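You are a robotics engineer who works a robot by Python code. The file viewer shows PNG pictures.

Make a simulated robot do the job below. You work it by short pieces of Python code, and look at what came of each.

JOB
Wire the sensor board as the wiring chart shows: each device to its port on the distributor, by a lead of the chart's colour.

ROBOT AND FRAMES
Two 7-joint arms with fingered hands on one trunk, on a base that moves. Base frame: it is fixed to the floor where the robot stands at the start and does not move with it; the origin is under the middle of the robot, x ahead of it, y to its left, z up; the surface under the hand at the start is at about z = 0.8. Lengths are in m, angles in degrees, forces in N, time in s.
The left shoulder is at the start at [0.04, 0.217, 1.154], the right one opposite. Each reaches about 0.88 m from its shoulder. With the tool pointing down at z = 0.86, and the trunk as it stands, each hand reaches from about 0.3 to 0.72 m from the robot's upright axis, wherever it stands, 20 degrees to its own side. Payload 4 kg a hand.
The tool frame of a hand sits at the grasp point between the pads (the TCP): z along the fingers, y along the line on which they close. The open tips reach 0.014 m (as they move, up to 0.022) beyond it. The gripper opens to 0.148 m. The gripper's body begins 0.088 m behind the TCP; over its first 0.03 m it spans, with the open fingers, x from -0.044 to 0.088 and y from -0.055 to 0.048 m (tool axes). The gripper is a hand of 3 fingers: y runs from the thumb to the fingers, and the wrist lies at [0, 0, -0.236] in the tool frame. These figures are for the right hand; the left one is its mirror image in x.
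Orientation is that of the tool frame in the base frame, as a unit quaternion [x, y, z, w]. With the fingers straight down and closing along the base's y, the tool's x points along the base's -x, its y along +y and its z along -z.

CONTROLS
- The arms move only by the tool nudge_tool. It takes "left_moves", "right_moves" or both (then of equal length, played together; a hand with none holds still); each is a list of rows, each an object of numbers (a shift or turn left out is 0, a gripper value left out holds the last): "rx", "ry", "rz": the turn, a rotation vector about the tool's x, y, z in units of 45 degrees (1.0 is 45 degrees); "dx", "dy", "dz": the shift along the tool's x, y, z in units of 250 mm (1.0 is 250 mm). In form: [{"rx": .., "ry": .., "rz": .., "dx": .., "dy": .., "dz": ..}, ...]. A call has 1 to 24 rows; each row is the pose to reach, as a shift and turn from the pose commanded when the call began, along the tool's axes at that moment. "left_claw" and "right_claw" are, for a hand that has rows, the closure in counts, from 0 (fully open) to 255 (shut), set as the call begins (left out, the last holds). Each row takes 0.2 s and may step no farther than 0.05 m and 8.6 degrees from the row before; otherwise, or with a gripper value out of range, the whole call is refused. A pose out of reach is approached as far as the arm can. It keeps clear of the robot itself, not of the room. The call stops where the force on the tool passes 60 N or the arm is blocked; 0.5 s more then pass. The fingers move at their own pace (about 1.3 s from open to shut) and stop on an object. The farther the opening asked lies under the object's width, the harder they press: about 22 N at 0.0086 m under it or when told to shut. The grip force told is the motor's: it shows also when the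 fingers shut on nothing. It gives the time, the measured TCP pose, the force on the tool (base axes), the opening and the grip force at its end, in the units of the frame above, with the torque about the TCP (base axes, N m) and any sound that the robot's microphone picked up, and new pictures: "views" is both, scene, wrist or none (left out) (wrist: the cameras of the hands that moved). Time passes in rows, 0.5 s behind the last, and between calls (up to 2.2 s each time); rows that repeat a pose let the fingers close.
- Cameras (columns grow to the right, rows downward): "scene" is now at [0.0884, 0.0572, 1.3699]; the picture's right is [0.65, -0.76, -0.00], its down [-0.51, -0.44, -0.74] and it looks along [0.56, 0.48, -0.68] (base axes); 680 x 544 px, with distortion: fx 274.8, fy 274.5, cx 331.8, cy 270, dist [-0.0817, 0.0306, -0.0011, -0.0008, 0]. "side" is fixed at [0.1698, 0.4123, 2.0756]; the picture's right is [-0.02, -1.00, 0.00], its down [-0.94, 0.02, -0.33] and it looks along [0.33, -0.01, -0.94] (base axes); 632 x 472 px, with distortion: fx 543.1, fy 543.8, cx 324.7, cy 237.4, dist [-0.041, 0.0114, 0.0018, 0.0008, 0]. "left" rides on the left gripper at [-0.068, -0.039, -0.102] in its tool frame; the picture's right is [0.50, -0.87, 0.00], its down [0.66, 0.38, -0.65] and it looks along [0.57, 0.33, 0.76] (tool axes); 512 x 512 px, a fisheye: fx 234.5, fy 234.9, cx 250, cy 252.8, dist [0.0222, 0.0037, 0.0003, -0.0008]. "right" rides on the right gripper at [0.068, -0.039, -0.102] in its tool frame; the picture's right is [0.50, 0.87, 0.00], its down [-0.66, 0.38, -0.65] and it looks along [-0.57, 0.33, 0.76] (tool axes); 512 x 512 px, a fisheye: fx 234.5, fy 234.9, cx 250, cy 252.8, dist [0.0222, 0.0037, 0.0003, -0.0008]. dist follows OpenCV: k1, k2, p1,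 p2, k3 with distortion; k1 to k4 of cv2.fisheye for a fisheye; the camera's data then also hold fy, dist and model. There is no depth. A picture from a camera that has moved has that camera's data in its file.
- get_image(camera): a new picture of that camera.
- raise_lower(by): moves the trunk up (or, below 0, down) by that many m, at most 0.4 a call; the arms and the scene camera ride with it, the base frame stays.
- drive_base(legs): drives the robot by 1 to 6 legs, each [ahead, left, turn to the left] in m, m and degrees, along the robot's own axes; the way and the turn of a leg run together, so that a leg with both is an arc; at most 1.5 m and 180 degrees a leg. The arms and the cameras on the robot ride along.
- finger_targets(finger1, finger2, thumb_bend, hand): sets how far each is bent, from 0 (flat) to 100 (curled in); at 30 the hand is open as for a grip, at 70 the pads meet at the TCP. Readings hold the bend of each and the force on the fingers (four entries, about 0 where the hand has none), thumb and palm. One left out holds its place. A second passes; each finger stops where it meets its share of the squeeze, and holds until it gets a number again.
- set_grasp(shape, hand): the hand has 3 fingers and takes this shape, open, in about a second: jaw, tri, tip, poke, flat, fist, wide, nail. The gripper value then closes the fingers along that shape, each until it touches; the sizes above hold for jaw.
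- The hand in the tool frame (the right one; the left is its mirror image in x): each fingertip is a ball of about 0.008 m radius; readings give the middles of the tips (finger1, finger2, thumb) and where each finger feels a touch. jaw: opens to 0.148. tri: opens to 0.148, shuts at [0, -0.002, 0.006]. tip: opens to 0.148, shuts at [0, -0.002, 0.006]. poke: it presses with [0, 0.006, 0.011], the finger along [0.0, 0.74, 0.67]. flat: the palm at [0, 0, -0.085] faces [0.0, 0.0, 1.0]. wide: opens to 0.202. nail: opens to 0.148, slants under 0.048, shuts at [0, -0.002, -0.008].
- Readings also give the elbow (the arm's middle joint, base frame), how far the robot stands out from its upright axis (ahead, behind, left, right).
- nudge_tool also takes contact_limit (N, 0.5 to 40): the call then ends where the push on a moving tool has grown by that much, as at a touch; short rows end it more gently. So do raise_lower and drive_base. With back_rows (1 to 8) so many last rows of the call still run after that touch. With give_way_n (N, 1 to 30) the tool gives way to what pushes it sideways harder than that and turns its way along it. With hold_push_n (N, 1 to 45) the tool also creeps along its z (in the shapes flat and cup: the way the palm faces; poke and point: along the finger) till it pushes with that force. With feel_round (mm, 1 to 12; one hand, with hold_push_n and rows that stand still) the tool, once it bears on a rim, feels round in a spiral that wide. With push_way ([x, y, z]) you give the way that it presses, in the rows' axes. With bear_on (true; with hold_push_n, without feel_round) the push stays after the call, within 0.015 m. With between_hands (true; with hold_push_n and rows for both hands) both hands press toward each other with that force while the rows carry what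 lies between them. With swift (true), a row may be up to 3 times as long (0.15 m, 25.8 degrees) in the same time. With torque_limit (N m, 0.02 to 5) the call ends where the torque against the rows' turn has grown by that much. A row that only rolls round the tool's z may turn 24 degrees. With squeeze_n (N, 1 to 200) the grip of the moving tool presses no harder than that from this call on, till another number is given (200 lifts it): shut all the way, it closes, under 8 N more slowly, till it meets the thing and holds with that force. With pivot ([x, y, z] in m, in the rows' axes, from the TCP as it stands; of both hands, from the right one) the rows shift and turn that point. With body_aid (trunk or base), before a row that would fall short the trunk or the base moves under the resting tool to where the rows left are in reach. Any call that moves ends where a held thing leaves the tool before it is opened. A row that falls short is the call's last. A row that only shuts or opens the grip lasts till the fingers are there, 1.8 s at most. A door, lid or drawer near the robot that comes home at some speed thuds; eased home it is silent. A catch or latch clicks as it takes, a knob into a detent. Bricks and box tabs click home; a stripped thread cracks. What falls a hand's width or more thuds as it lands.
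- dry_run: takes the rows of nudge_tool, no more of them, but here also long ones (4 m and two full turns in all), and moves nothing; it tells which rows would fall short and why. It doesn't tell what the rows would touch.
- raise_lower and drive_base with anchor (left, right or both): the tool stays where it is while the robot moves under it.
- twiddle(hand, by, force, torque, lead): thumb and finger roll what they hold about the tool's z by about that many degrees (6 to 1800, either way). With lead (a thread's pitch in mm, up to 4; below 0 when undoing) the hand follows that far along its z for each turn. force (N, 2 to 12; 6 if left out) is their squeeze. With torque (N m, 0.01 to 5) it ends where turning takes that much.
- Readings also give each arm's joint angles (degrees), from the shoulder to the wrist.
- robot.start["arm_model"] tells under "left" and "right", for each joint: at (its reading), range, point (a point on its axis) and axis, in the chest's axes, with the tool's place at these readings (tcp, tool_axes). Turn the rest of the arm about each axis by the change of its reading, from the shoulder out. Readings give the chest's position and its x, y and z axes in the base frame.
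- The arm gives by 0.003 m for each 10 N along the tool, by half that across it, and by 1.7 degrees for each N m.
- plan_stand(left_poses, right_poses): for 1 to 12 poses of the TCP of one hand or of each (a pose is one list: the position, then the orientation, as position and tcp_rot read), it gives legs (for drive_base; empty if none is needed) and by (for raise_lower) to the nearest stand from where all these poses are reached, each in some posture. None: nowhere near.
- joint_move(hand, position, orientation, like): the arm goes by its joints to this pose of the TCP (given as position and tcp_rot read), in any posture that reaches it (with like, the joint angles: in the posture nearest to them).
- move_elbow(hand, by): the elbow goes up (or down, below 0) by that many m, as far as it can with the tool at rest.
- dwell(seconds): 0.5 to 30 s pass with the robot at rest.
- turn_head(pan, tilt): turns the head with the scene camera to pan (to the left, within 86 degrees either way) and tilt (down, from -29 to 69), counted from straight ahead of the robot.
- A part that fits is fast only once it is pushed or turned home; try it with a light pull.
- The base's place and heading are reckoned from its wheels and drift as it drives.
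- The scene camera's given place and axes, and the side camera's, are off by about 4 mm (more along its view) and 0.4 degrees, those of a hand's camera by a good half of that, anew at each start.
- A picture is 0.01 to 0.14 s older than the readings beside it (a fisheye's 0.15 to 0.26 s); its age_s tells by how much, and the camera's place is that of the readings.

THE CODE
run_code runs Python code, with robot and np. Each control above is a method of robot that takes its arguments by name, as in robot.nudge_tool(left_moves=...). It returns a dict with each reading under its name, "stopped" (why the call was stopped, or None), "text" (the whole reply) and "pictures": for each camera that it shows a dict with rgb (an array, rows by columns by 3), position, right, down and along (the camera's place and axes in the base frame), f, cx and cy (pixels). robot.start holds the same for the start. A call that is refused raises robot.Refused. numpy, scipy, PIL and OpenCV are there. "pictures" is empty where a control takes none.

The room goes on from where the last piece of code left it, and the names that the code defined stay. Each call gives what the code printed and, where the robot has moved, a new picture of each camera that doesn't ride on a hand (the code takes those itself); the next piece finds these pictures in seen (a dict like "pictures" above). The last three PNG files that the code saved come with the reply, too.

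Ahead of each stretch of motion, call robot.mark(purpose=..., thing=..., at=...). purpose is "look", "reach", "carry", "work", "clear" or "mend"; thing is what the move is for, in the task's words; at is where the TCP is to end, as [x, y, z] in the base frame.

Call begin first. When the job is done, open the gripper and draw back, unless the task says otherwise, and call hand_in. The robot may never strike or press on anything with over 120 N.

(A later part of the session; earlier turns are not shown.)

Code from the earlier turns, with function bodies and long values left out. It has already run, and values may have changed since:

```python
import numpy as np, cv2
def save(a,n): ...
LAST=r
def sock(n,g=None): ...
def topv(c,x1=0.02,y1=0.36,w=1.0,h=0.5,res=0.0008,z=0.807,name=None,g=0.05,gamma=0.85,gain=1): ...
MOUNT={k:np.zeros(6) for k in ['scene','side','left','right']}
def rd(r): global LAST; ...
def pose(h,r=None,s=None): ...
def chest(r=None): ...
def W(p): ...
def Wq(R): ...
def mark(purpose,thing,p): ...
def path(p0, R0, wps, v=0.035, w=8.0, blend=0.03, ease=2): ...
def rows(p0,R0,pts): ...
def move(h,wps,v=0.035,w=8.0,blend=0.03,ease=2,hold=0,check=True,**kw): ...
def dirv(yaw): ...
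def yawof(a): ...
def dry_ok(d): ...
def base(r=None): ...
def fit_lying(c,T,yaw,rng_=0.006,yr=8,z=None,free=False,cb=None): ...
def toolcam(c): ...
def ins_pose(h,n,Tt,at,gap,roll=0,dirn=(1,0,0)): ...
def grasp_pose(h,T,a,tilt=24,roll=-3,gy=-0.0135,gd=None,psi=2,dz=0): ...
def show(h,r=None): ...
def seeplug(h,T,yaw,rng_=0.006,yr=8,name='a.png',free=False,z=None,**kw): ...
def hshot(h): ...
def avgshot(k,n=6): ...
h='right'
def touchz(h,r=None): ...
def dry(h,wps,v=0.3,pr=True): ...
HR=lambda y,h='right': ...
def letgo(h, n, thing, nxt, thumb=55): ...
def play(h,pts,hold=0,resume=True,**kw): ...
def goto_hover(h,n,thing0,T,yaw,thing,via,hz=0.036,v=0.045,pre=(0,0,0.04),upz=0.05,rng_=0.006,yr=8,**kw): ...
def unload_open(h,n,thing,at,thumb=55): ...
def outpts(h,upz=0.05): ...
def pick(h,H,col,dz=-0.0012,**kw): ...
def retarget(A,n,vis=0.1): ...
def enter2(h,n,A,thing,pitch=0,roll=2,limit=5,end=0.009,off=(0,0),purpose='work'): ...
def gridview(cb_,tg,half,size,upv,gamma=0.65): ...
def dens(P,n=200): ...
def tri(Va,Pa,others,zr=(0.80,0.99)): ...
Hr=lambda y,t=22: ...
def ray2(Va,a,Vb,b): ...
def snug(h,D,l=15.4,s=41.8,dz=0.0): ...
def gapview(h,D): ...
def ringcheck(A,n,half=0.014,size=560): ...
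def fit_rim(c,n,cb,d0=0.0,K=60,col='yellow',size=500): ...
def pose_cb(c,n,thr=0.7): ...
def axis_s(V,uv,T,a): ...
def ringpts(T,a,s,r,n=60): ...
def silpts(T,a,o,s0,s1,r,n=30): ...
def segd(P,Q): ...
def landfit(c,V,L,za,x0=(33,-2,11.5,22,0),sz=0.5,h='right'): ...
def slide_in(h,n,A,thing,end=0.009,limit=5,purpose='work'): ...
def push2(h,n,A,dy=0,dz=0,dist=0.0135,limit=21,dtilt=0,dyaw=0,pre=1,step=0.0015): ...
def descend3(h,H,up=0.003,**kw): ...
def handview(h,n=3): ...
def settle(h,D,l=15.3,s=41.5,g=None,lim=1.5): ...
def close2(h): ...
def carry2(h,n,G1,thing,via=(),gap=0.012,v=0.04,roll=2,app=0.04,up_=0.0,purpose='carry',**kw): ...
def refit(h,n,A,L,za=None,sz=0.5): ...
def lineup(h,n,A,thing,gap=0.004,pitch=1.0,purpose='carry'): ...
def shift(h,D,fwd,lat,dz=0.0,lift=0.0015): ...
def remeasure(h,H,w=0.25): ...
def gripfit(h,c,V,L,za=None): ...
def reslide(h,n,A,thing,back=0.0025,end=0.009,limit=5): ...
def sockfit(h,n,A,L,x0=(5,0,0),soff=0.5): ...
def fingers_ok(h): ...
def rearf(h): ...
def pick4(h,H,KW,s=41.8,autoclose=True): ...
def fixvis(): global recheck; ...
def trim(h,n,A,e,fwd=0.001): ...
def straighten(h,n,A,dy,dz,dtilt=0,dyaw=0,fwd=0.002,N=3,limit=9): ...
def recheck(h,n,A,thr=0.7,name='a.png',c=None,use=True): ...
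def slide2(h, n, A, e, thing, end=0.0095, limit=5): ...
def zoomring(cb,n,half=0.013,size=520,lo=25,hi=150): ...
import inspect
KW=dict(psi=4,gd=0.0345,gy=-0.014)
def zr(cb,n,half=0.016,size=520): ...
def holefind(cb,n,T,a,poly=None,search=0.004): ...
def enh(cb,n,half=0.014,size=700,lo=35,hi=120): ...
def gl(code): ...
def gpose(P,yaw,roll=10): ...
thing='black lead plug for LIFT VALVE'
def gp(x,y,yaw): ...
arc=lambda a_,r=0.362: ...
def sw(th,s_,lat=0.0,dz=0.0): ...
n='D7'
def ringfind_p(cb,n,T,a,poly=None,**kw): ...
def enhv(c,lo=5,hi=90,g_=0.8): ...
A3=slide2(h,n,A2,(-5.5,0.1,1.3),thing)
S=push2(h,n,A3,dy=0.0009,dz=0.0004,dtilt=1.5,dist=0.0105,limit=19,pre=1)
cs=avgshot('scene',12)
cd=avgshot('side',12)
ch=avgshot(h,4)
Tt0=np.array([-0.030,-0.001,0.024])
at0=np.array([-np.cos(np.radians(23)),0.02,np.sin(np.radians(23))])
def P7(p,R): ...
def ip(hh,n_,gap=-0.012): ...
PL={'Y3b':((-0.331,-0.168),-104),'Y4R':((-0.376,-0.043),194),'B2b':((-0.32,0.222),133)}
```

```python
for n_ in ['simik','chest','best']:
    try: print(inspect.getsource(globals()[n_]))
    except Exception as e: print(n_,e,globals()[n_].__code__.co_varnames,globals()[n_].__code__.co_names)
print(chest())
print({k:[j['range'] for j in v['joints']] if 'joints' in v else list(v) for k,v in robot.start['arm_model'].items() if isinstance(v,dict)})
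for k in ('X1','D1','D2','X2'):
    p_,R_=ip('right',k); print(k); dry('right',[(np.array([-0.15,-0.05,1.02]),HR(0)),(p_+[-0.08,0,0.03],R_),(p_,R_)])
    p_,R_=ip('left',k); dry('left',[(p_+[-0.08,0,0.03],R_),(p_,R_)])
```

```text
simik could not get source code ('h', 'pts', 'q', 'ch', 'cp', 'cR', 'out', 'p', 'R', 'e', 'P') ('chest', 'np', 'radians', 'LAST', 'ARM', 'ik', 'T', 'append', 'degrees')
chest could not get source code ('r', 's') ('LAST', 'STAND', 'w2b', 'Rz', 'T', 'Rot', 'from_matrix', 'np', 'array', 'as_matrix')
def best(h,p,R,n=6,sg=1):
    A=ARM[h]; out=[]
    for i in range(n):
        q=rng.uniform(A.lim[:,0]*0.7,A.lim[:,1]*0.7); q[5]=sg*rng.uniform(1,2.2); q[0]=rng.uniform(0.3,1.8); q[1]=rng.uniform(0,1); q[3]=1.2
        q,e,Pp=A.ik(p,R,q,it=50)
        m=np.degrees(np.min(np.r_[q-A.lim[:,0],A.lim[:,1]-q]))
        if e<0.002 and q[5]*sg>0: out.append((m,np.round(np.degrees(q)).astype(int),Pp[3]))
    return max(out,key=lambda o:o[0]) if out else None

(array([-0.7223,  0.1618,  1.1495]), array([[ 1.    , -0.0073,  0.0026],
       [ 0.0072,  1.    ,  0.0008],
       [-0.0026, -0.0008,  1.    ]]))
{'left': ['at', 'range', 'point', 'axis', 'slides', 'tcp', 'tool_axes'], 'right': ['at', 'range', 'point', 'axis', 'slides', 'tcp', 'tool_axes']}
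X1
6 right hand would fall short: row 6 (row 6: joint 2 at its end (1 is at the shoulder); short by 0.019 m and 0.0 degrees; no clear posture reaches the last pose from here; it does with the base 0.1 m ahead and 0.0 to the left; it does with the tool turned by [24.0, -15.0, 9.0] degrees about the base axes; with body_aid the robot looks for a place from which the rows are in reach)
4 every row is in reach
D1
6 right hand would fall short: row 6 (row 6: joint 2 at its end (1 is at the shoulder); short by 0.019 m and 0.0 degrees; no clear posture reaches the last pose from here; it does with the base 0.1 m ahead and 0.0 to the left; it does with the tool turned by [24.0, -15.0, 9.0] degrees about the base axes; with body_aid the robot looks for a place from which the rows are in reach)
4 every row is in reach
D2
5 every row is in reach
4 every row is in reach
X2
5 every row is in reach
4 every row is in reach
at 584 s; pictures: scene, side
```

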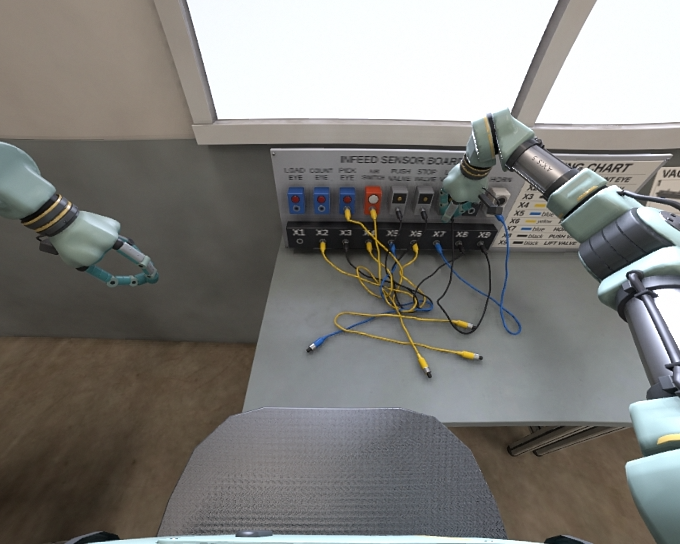

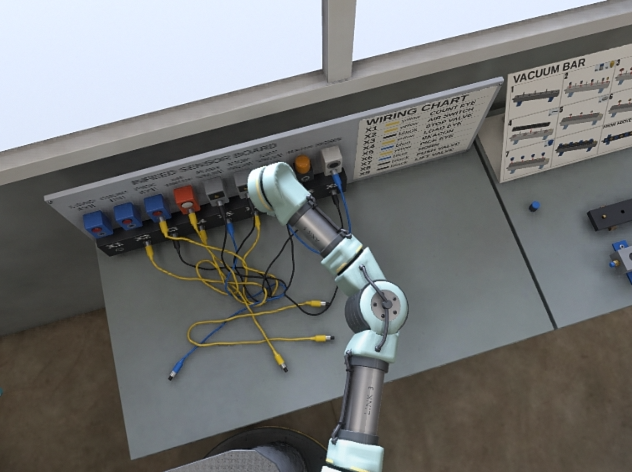

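```python
for k,(t,y) in PL.items():
    for hh in ('left','right'):
        pg,R_=grasp_pose(hh,np.array([*t,0.807]),dirv(y),**KW)
        y0=-65 if hh=='left' else 0; y1=y%360 if hh=='right' else (y%360)-360
        p_=pose(hh)[0]; ws=[(p_+(pg+[0,0,0.1]-p_)*f+[-0.05*np.sin(np.pi*f),0,0.03],HR(y0+(y1-y0)*f,hh)) for f in (0.25,0.5,0.75)]
        print(k,hh,y1); dry(hh,ws+[(pg+[0,0,0.04],R_),(pg,R_)])
```

```text
Y3b left -104
9 every row is in reach
Y3b right 256
9 right hand would fall short: row 6, 7, 8, 9 (row 6: joint 5, 7 at its end (1 is at the shoulder); short by 0.008 m and 85.0 degrees; another posture of the arm reaches the last pose; with body_aid the robot looks for a place from which the rows are in reach)
Y4R left -166
6 every row is in reach
Y4R right 194
9 right hand would fall short: row 8, 9 (row 8: joint 5, 7 at its end (1 is at the shoulder); short by 0.024 m and 135.0 degrees; another posture of the arm reaches the last pose; with body_aid the robot looks for a place from which the rows are in reach)
B2b left -227
9 every row is in reach
B2b right 133
6 every row is in reach
at 584 s; pictures: scene, side
```

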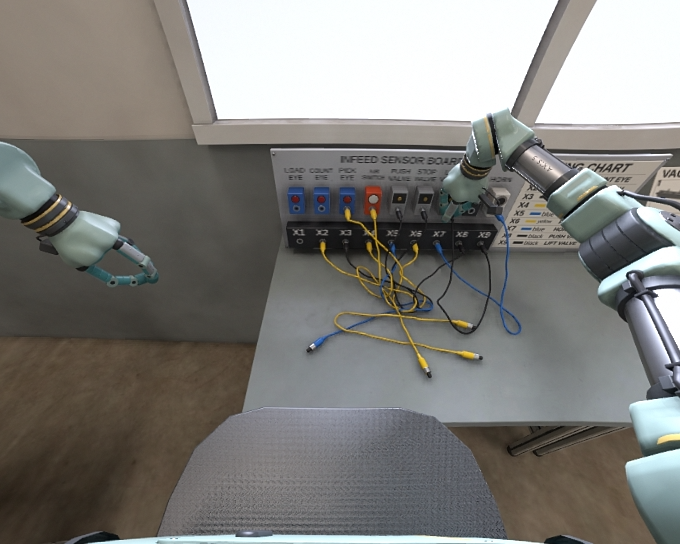

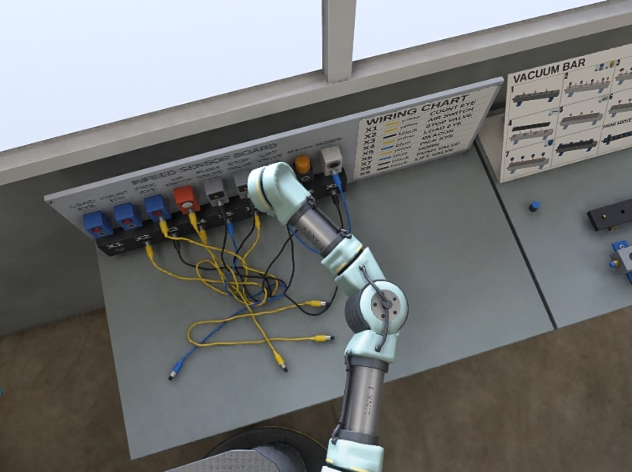

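```python
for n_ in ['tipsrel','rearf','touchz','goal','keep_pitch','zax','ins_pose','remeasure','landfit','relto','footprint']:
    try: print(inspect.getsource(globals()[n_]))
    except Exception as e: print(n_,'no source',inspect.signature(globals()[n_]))
m=np.array([-1,1,1])
for rl in (2,42,-42):
    p_,R_=ins_pose('left','X1',Tt0*m,at0*m,-0.012,rl); print(rl,np.round(p_,3),np.round(R_,2).tolist()); dry('left',[(p_+[-0.1,0.03,0.03],R_),(p_,R_)])
print(MOUNT)
```

```text
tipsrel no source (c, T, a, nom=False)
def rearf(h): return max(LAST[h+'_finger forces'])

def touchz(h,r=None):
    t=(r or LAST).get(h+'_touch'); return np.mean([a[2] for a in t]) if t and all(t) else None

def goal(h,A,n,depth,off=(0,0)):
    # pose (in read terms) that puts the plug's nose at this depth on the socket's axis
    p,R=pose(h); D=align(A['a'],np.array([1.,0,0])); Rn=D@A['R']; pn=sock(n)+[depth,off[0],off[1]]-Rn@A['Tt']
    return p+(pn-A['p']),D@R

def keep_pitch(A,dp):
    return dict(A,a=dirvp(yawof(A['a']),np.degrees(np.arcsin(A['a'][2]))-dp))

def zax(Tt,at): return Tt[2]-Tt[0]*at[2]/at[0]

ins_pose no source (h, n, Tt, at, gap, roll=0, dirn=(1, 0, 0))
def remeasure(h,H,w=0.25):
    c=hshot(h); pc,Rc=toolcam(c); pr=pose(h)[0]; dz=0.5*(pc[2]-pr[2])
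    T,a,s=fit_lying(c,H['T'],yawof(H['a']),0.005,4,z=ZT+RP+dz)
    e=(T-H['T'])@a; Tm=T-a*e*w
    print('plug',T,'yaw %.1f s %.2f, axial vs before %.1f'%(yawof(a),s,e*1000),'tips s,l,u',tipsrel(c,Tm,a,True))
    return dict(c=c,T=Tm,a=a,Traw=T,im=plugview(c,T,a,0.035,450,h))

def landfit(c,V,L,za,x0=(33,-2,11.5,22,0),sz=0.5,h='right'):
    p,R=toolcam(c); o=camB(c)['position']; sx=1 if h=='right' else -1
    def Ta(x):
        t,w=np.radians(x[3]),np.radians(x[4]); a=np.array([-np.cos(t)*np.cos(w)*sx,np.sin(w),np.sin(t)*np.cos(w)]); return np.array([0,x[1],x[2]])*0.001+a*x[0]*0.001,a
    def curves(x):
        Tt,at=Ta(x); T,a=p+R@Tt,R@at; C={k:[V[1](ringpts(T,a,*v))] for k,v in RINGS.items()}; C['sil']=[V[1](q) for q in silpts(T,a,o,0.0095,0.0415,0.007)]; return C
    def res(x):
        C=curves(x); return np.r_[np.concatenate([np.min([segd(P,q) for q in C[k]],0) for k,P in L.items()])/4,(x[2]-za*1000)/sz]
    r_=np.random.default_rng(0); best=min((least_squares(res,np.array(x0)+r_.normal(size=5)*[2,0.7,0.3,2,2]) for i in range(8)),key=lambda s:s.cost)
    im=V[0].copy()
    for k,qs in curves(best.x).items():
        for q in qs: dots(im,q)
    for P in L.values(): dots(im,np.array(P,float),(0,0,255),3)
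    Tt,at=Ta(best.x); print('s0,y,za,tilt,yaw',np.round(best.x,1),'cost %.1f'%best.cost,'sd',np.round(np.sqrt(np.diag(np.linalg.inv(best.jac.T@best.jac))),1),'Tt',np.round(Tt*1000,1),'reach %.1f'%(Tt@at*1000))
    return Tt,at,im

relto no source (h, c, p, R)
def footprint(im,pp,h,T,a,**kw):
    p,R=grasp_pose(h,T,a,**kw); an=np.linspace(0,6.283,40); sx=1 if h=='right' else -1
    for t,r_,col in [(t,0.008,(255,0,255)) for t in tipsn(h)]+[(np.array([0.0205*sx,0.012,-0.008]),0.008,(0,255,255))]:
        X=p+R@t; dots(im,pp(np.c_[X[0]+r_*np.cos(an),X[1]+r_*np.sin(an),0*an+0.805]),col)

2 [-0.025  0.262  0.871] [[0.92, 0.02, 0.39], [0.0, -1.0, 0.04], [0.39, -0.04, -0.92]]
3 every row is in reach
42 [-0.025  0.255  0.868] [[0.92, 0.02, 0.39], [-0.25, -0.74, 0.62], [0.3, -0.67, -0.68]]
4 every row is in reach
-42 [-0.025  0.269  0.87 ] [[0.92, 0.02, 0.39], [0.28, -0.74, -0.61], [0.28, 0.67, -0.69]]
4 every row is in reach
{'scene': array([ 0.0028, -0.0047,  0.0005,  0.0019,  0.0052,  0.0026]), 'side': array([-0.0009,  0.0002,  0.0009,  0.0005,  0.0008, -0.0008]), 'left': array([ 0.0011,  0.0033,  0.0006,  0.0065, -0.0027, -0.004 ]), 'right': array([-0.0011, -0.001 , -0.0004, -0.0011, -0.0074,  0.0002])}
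at 584 s; pictures: scene, side
```

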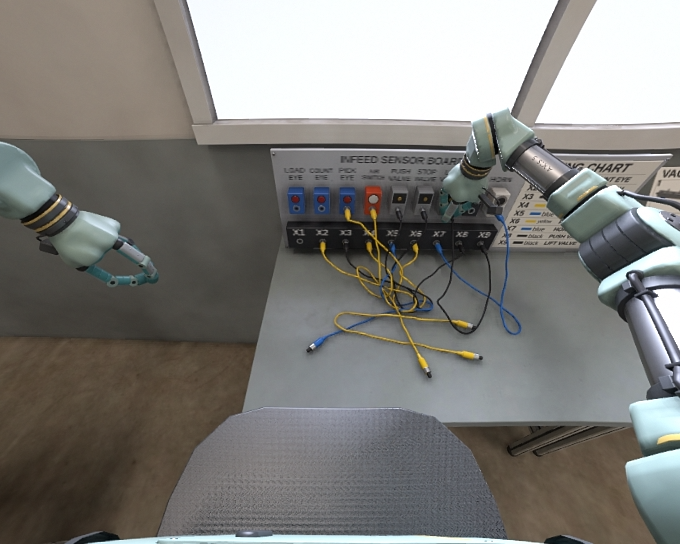

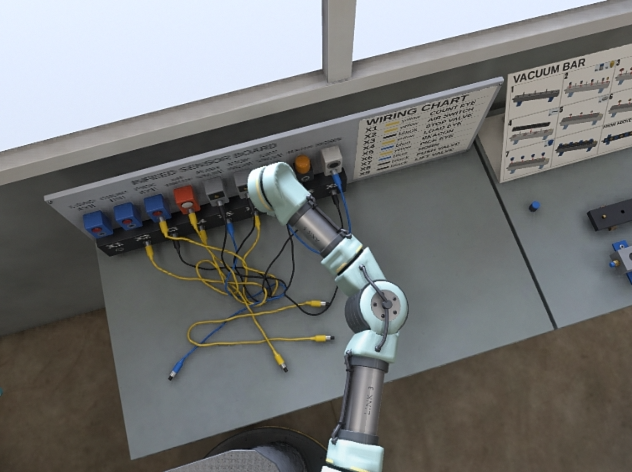

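```python
def play2(P,stop_ok=True):
    # P: {hand: list of poses}; played together, the shorter list holds its last pose
    N_=max(len(v) for v in P.values()); P={k:list(v)+[v[-1]]*(N_-len(v)) for k,v in P.items()}; cur={k:pose(k) for k in P}
    while N_:
        per=int(np.ceil(N_/np.ceil(N_/24))); rw={k+'_moves':rows(*cur[k],P[k][:per]) for k in P}; d=robot.dry_run(**rw)
        if not dry_ok(d): print('DRY RUN:',d['text'][:600]); raise RuntimeError('would fall short')
        r=rd(robot.nudge_tool(**rw)); [show(k) for k in P]
        if r['stopped']:
            if 'left the tool' not in r['stopped']: return r
            cur={k:pose(k) for k in P}; k0=list(P)[0]; j=int(np.argmin([np.linalg.norm(q[0]-cur[k0][0]) for q in P[k0][:6]]))+1
        else: cur={k:P[k][per-1] for k in P}; j=per
        P={k:v[j:] for k,v in P.items()}; N_-=j
    return r
T,a,s=fit_lying(cs,np.array([-0.376,-0.043,0.807]),194,0.008,10); print(T,yawof(a),s); TY,yY=T,yawof(a)
unload_open('right','D7',thing,np.array([-0.24,-0.34,1.03]))
rd(robot.finger_targets(finger1=70,finger2=70,thumb_bend=55,hand='left')); print(LAST['left_fingertips'],LAST['left_bend'])
pr=outpts('right',0.04); pr+=path(*pr[-1],[(np.array([-0.15,-0.19,1.04]),HR(12)),(np.array([-0.26,-0.33,1.03]),HR(50))],v=0.04,blend=0.04,ease=2)
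h='left'; thing='yellow lead plug for LOAD EYE'
pg,R=grasp_pose(h,np.array([T[0],T[1],0.807]),a,**KW)
pl_=path(*pose(h),[(np.array([-0.31,0.25,0.98]),HR(-110,h)),(pg+[0,0.05,0.075],HR(-160,h)),(pg+[0,0,0.036],R)],v=0.04,blend=0.04,ease=2); pl_.append(pl_[-1])
print(len(pr),len(pl_)); mark('reach',thing,pg); play2({'right':pr,'left':pl_})
H=seeplug(h,np.array([T[0],T[1],0.807]),yawof(a),0.007,8,**KW); print(fingers_ok(h),LAST[h+'_fingertips'],toolcam(H['c'])[0],pose(h)[0])
```

```text
[-0.3776 -0.0395  0.807 ] -168.23717460531688 3.099058159438541
t 585.0 stop: - p [-0.0248 -0.1307  0.982 ] F [ 0.9 -3.4  0.1] q [87, 34, -72, 67, -146, 105, 91] | grip 21.6 [65.0, 69.0, 67.0] [10.4, 10.0, 0.1, 0.0, 23.1, 0.0] []
t 586.3 stop: - p [-0.027  -0.1246  0.9824] F [-0.7  3.  -0.4] q [87, 34, -72, 68, -146, 105, 91] | grip 1.7 [71.0, 70.0, 55.0] [3.3, 0.1, 0.0, 0.0, 0.0, 0.0] []
[[-0.0073, 0.0041, 0.0064], [0.0081, 0.0048, 0.0065], [0.0001, -0.0362, 0.0059]] [70.0, 69.0, 55.0]
14 18
t 593.0 stop: - p [-0.2598 -0.3313  1.0286] F [ 0.8 -0.9  0.3] q [88, 81, -69, 89, -110, 109, 16] | grip 0.0 [72.0, 70.0, 55.0] [0.1, 0.0, 0.0, 0.0, 0.0, 0.1] []
t 593.0 stop: - p [-0.3468 -0.0205  0.8512] F [0.2 0.4 0. ] q [82, -12, -95, 67, -102, 99, -28] | grip 0.0 [70.0, 69.0, 55.0] [0.1, 0.0, 0.1, 0.0, 0.1, 0.0] []
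plug [-0.3781 -0.0383  0.8071] yaw -163.3 pitch 0.0 s 3.22 []
True [[-0.0073, 0.0041, 0.0064], [0.0081, 0.0048, 0.0065], [0.0001, -0.0362, 0.0059]] [-0.3462 -0.0207  0.8513] [-0.3468 -0.0205  0.8512]
at 593 s; pictures: scene, side, a.png
```

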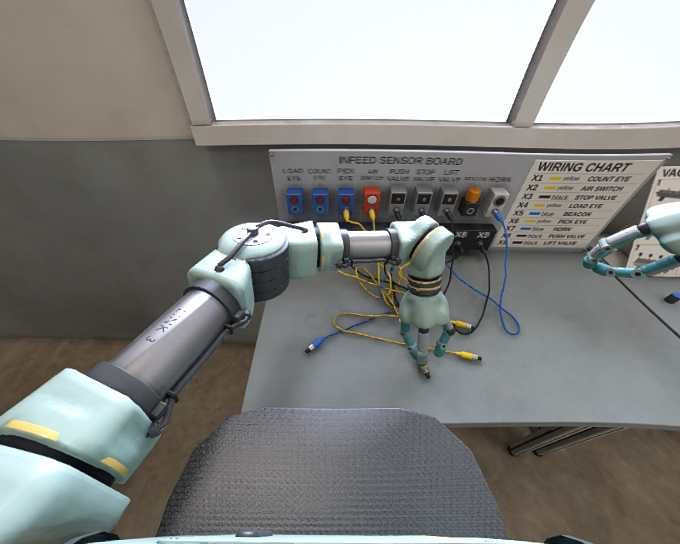

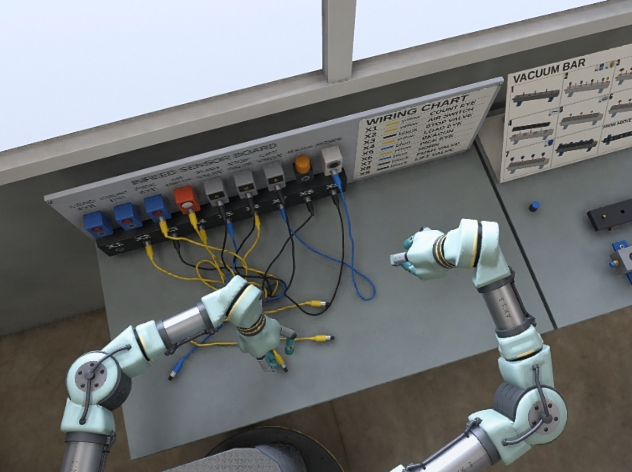

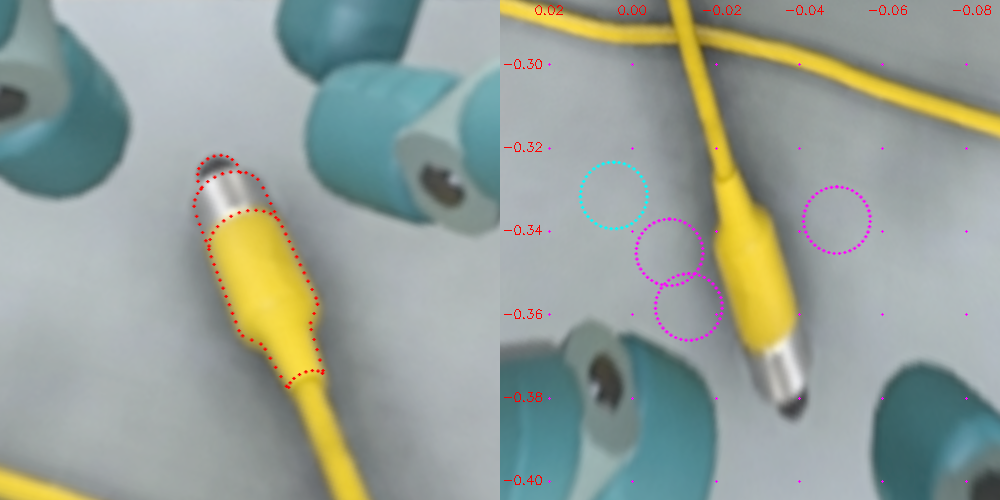

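```python
D,c,V=pick4(h,H,KW,s=39.5,autoclose=False)
```

```text
t 594.5 stop: - p [-0.3493 -0.0133  0.8221] F [0.3 0.4 0.1] q [78, -9, -95, 70, -104, 95, -21] | grip 0.0 [70.0, 69.0, 55.0] [0.0, 0.1, 0.0, 0.0, 0.1, 0.0] []
plug [-0.3804 -0.039   0.8072] yaw -163.1 s 3.01, axial vs before 2.4 tips s,l,u [[41.9, -21.5, 6.7], [28.0, -20.9, 12.9], [37.6, 19.2, 10.0]]
[[-0.0073, 0.0041, 0.0064], [0.0081, 0.0048, 0.0065], [0.0001, -0.0362, 0.0059]] None
shift [-0.1 -6.5  0. ] down to 8.5
t 596.1 stop: stopped in row 5 (left hand): the force on the tool changed by as much as w p [-0.3477 -0.0201  0.8177] F [-0.2  0.6  1.1] q [78, -11, -96, 68, -104, 94, -22] | grip 0.0 [70.0, 69.0, 55.0] [0.0, 0.0, 0.0, 0.1, 0.1, 0.0] []
plug [-0.3802 -0.0391  0.8066] yaw -163.3 s 2.87, axial vs before 0.4 tips s,l,u [[40.8, -14.7, 1.7], [26.9, -14.0, 7.9], [36.6, 26.0, 4.8]]
[[-0.0073, 0.0041, 0.0064], [0.0081, 0.0048, 0.0065], [0.0001, -0.0362, 0.0059]] None
NOT CLOSED
at 596 s; pictures: scene, side, a.png, b.png
```

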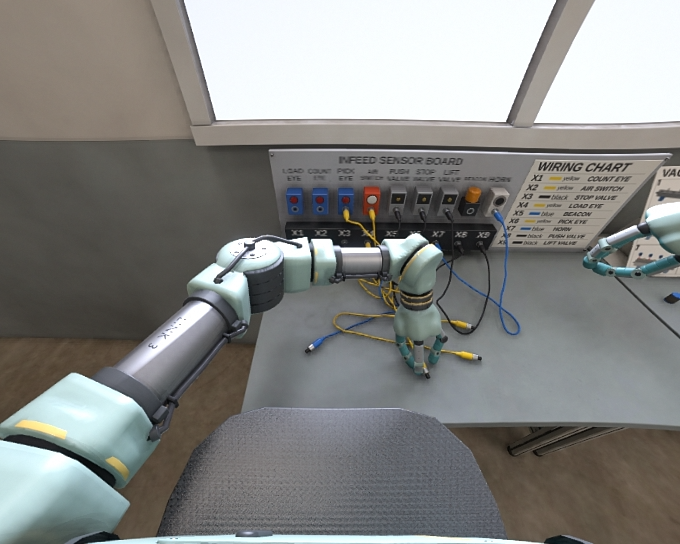

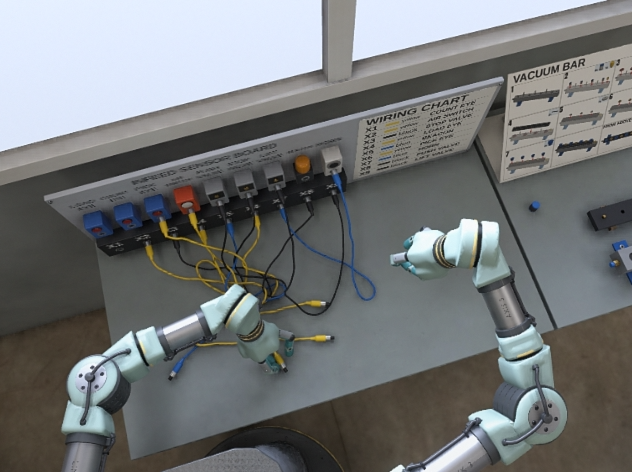

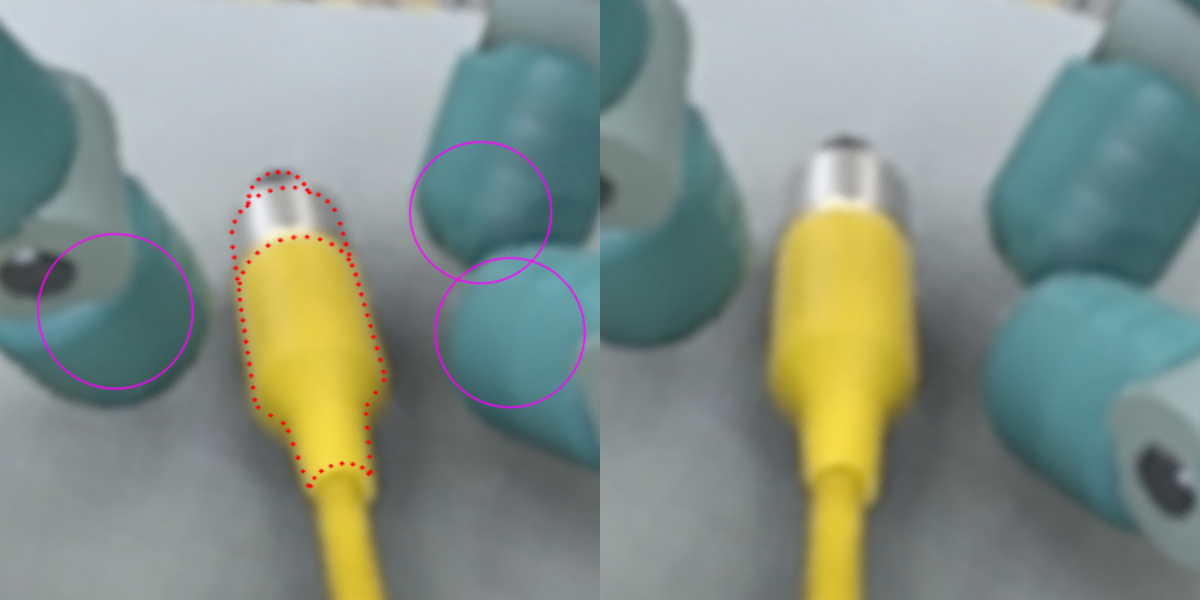

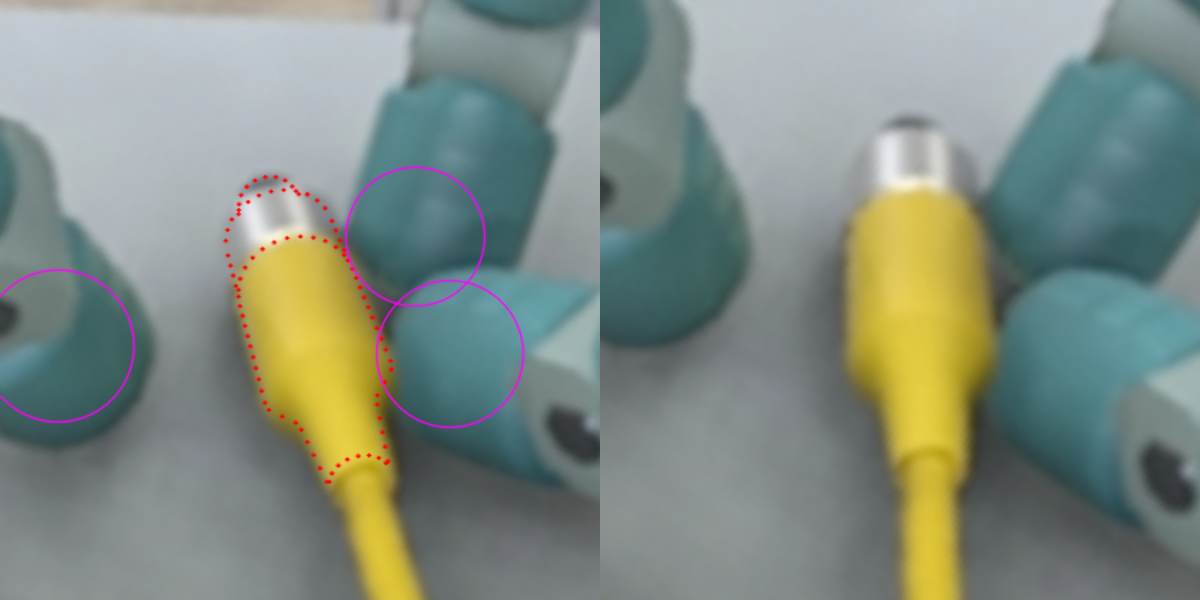

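```python
c,V=close2(h)
```

```text
t 597.6 stop: - p [-0.3477 -0.0199  0.8173] F [ 0.4 -0.4  1.8] q [78, -11, -95, 69, -104, 94, -22] | grip 20.3 [68.0, 68.0, 68.0] [12.1, 9.4, 0.0, 0.1, 20.7, 0.0] []
[[-0.0065, 0.0081, 0.007], [0.0085, 0.0093, 0.0077], [-0.0004, -0.0158, 0.0071]] [[-0.0073, 0.0026, 0.0086], [0.0086, 0.0041, 0.0154], [-0.0017, -0.0111, 0.01]] tz 0.0113
at 598 s; pictures: scene, side, a.png
```

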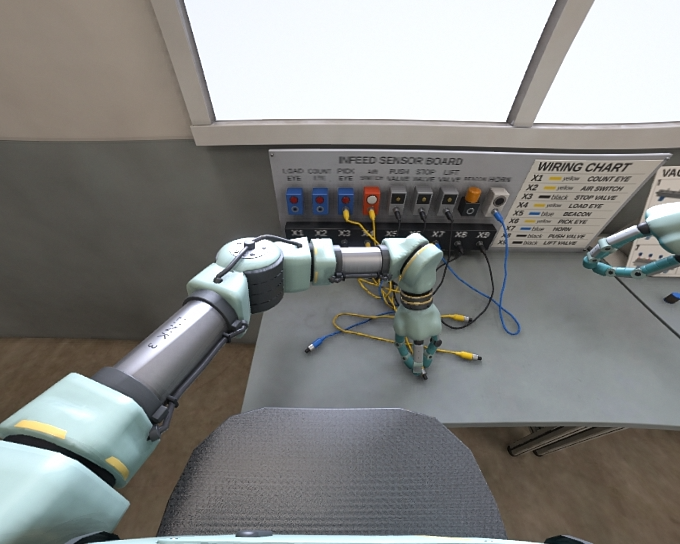

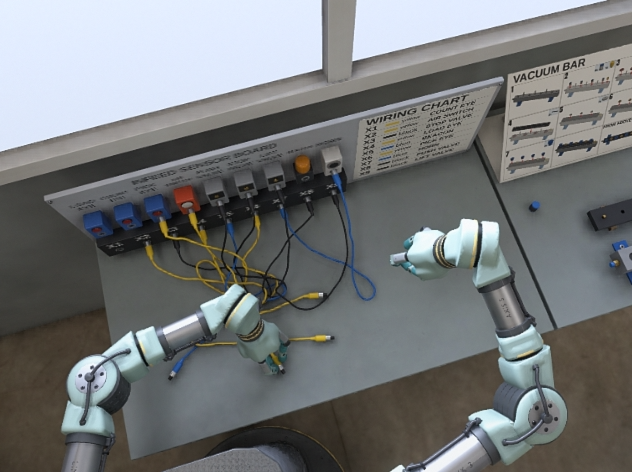

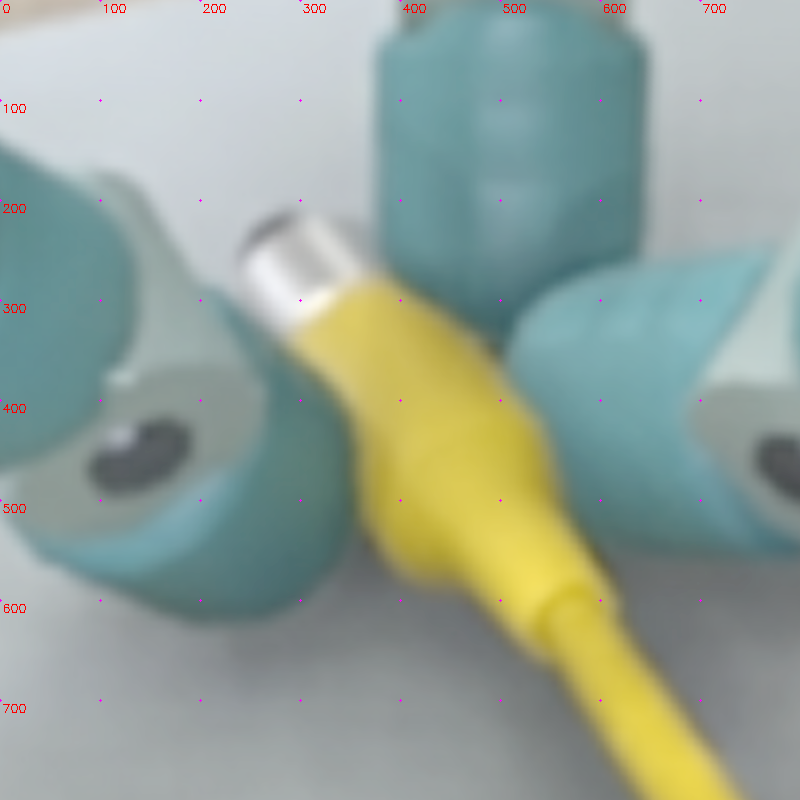

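```python
L=dict(boot=[(537,640),(540,610),(560,590),(585,585),(612,600)],bound=[(382,278),(355,282),(325,300),(298,330)],nut=[(340,215),(310,212),(280,228),(252,255)],nose=[(290,212),(262,222),(242,252)],sh=[(470,580),(435,583),(400,565),(372,525)])
G1=gripfit(h,c,V,L,za=0.0126)
n='D1'; pi_,Ri=ins_pose(h,n,G1['Tt'],G1['at'],0.012,2); print(pi_,sock(n))
p0,R0=pose(h)
via=[(p0+[0.012,0.012,0.07],-160),((-0.29,0.09,0.95),-115),((-0.22,0.20,0.99),-50),((-0.14,0.255,0.985),-8)]
dry(h,[(np.array(q),HR(y,h)) for q,y in via]+[(pi_,Ri),(pi_+[0.024,0,0],Ri)])
mark('carry',thing,pi_)
rd(robot.nudge_tool(left_moves=rows(p0,R0,[(p0+[0.1*z,0,z],R0) for z in (0.003,0.009,0.018,0.028)]))); show(h); print(LAST[h+'_fingertips'],LAST.get(h+'_touch'),touchz(h))
c2,V2=handview(h); save(V2[0],'a.png')
```

```text
s0,y,za,tilt,yaw [31.5 -2.3 12.5 23.2  3.6] cost 11.3 sd [0.4 0.2 0.5 0.4 0.4] Tt [28.9 -0.3 24.9] reach 36.3
pitch 0.7
[-0.0483  0.2607  0.9823] [0.     0.2637 0.971 ]
9 every row is in reach
t 598.9 stop: - p [-0.3453 -0.0203  0.8463] F [ 0.  -0.2 -1.6] q [81, -10, -94, 69, -103, 96, -22] | grip 19.9 [68.0, 68.0, 68.0] [11.8, 9.2, 0.0, 0.0, 18.7, 0.0] []
[[-0.0065, 0.0081, 0.007], [0.0085, 0.0093, 0.0077], [-0.0004, -0.0158, 0.0071]] [[-0.0068, 0.0032, 0.0066], [0.0077, 0.0043, 0.0148], [-0.0015, -0.0121, 0.01]] 0.010466666666666668
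at 599 s; pictures: scene, side, b.png, a.png
```

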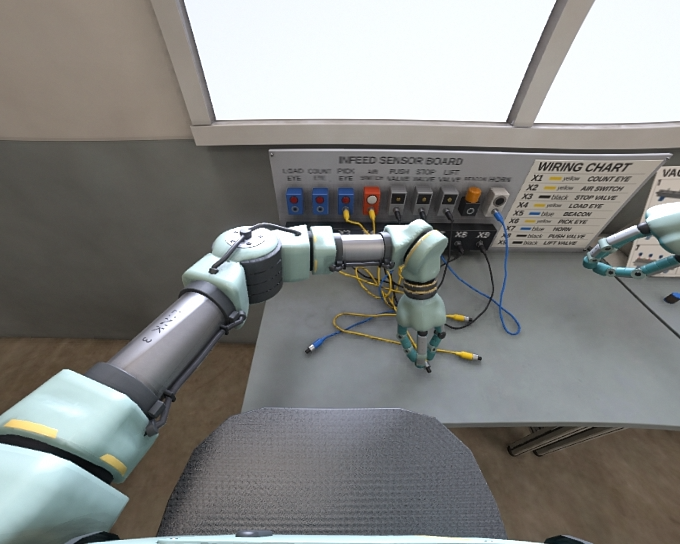

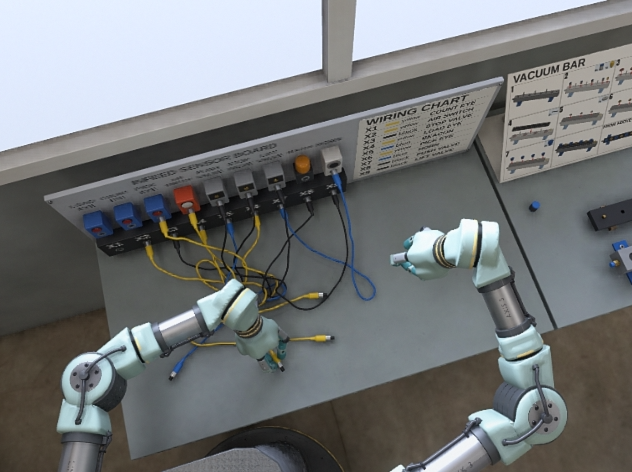

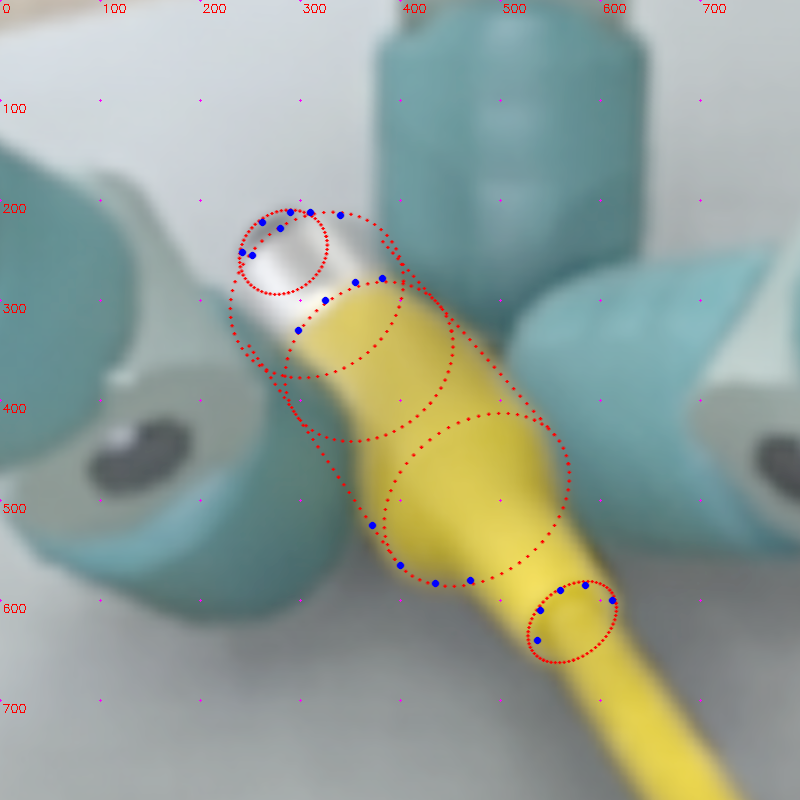

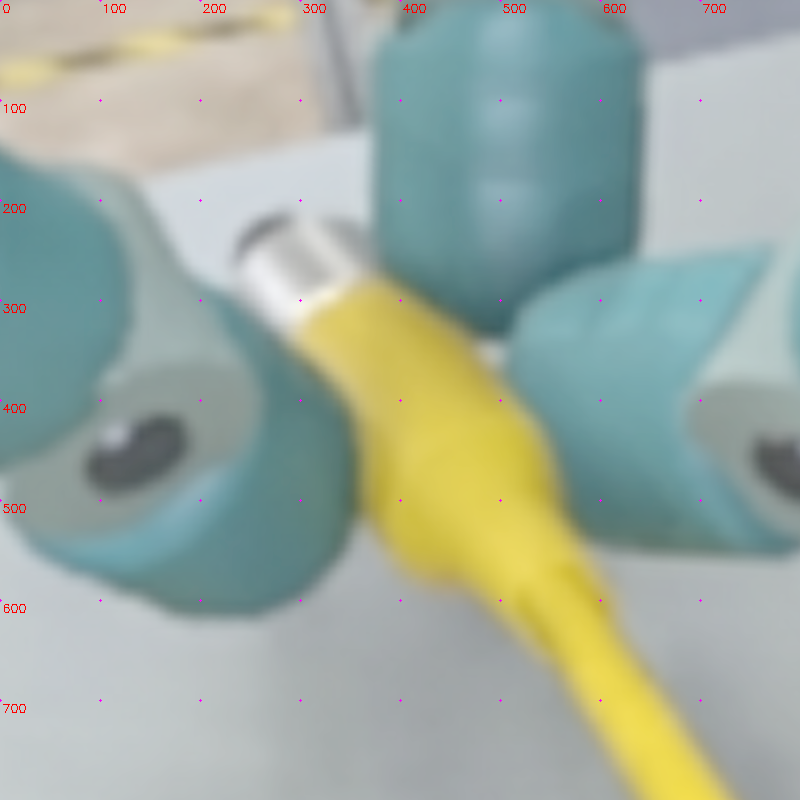

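```python
p0,R0=pose(h)
wps=[(np.array([-0.32,0.01,0.90]),HR(-148,h)),(np.array([-0.27,0.10,0.95]),HR(-100,h)),(np.array([-0.20,0.20,0.985]),HR(-40,h))]
move(h,wps,v=0.03,ease=2,blend=0.04); show(h); print(touchz(h))
cs=avgshot('scene',4); cd=avgshot('side',4)
save(np.hstack([topv(k,0.0,0.33,0.56,0.44,0.0007,g=0.05,z=0.805) for k in (cs,cd)]),'a.png'); save(hshot(h)['rgb'],'b.png')
```

```text
t 603.1 stop: - p [-0.2014  0.2009  0.9841] F [ 0.  -0.3 -0.1] q [86, 28, -76, 110, -136, 101, 98] | grip 19.6 [68.0, 68.0, 68.0] [11.4, 9.4, 0.0, 0.0, 18.3, 0.0] []
0.0106
at 603 s; pictures: scene, side, a.png, b.png
```

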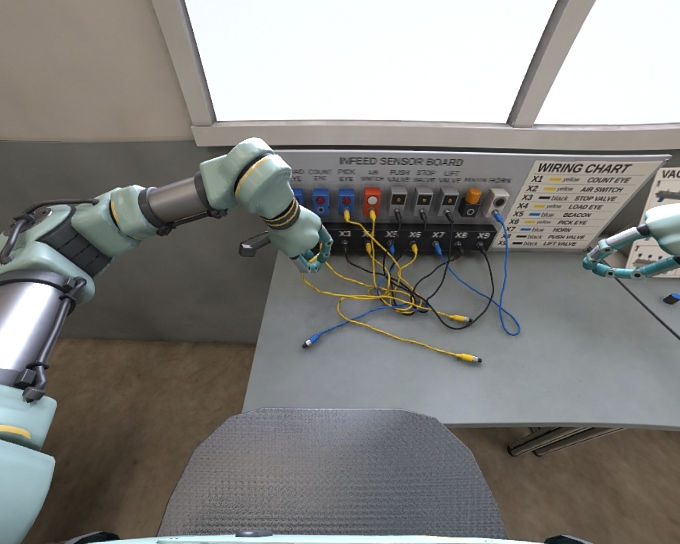

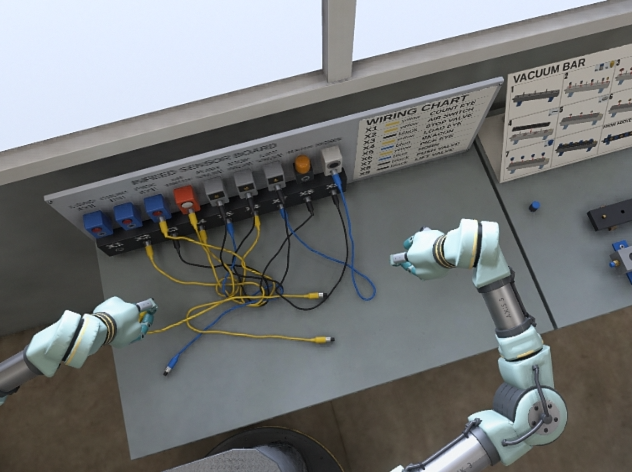

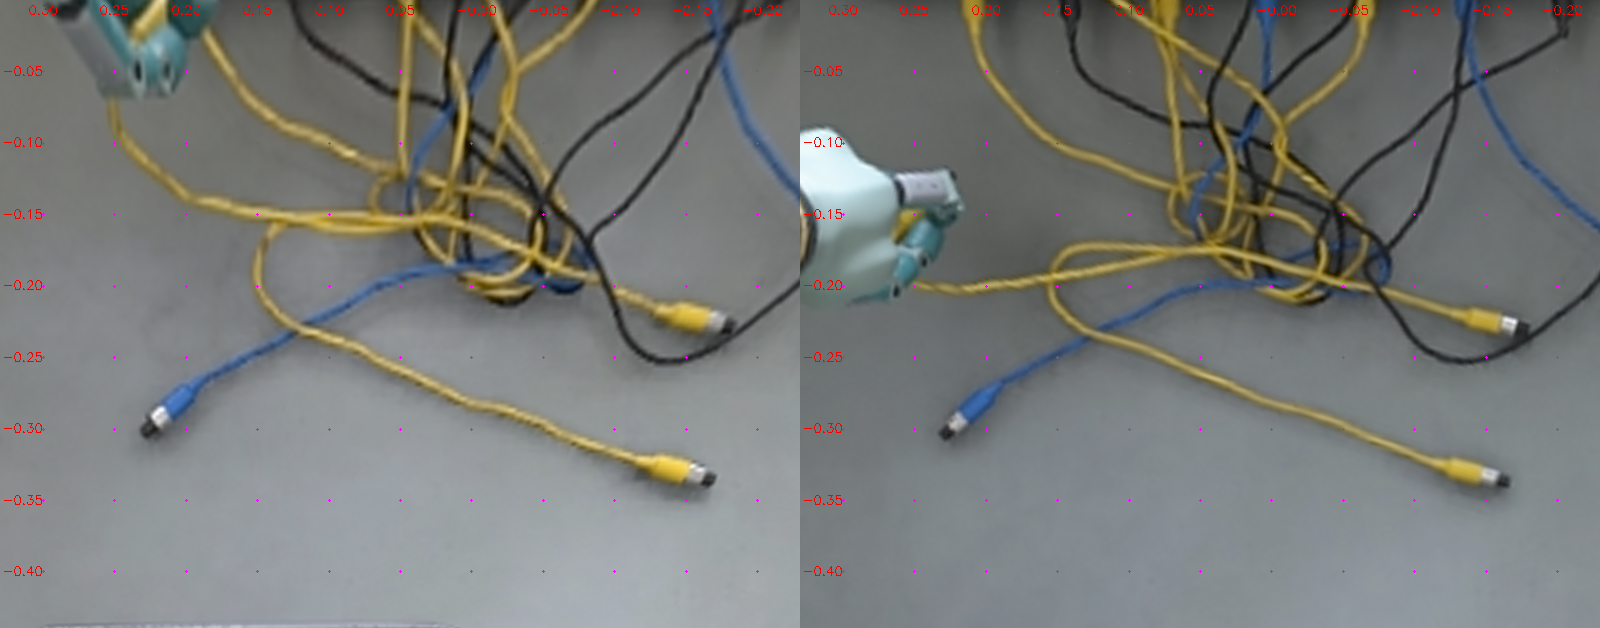

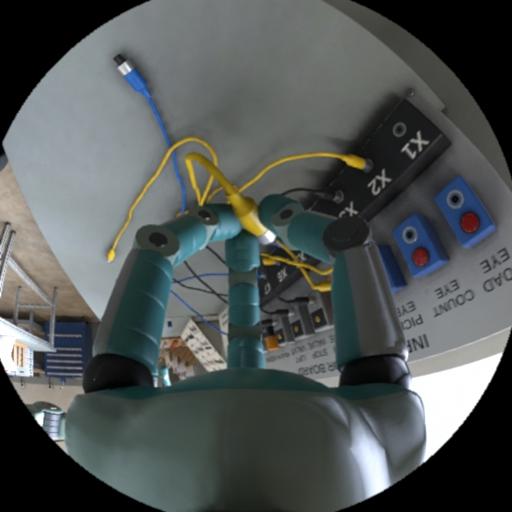

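```python
A=carry2(h,n,G1,thing,via=[((-0.14,0.25,0.985),-10)],blend=0.03,up_=0.0,v=0.03)
```

```text
t 605.6 stop: - p [-0.0468  0.2616  0.9833] F [-0.3 -0.6 -0.7] q [92, 17, -83, 72, -144, 104, 114] | grip 19.8 [68.0, 68.0, 68.0] [11.7, 9.2, 0.0, 0.0, 18.3, 0.0] []
[[-0.0066, 0.0088, 0.0074], [0.0082, 0.0084, 0.0073], [-0.0001, -0.0144, 0.008]] tz 0.0106 (was 0.0113)
['X1', 'D2'] rms 0.07 tcp [-0.0488  0.2624  0.9828] | ring (array([ 0. ,  0.7, -0.2]), 0.85, 0.41)
tip-socket [-12.5   1.2   0.6] yaw 0.2 pitch -0.1 read [-0.0468  0.2616  0.9833] [[-0.0065, 0.0038, 0.0067], [0.0084, 0.0044, 0.0153], [-0.0015, -0.0111, 0.0097]]
at 606 s; pictures: scene, side, a.png
```

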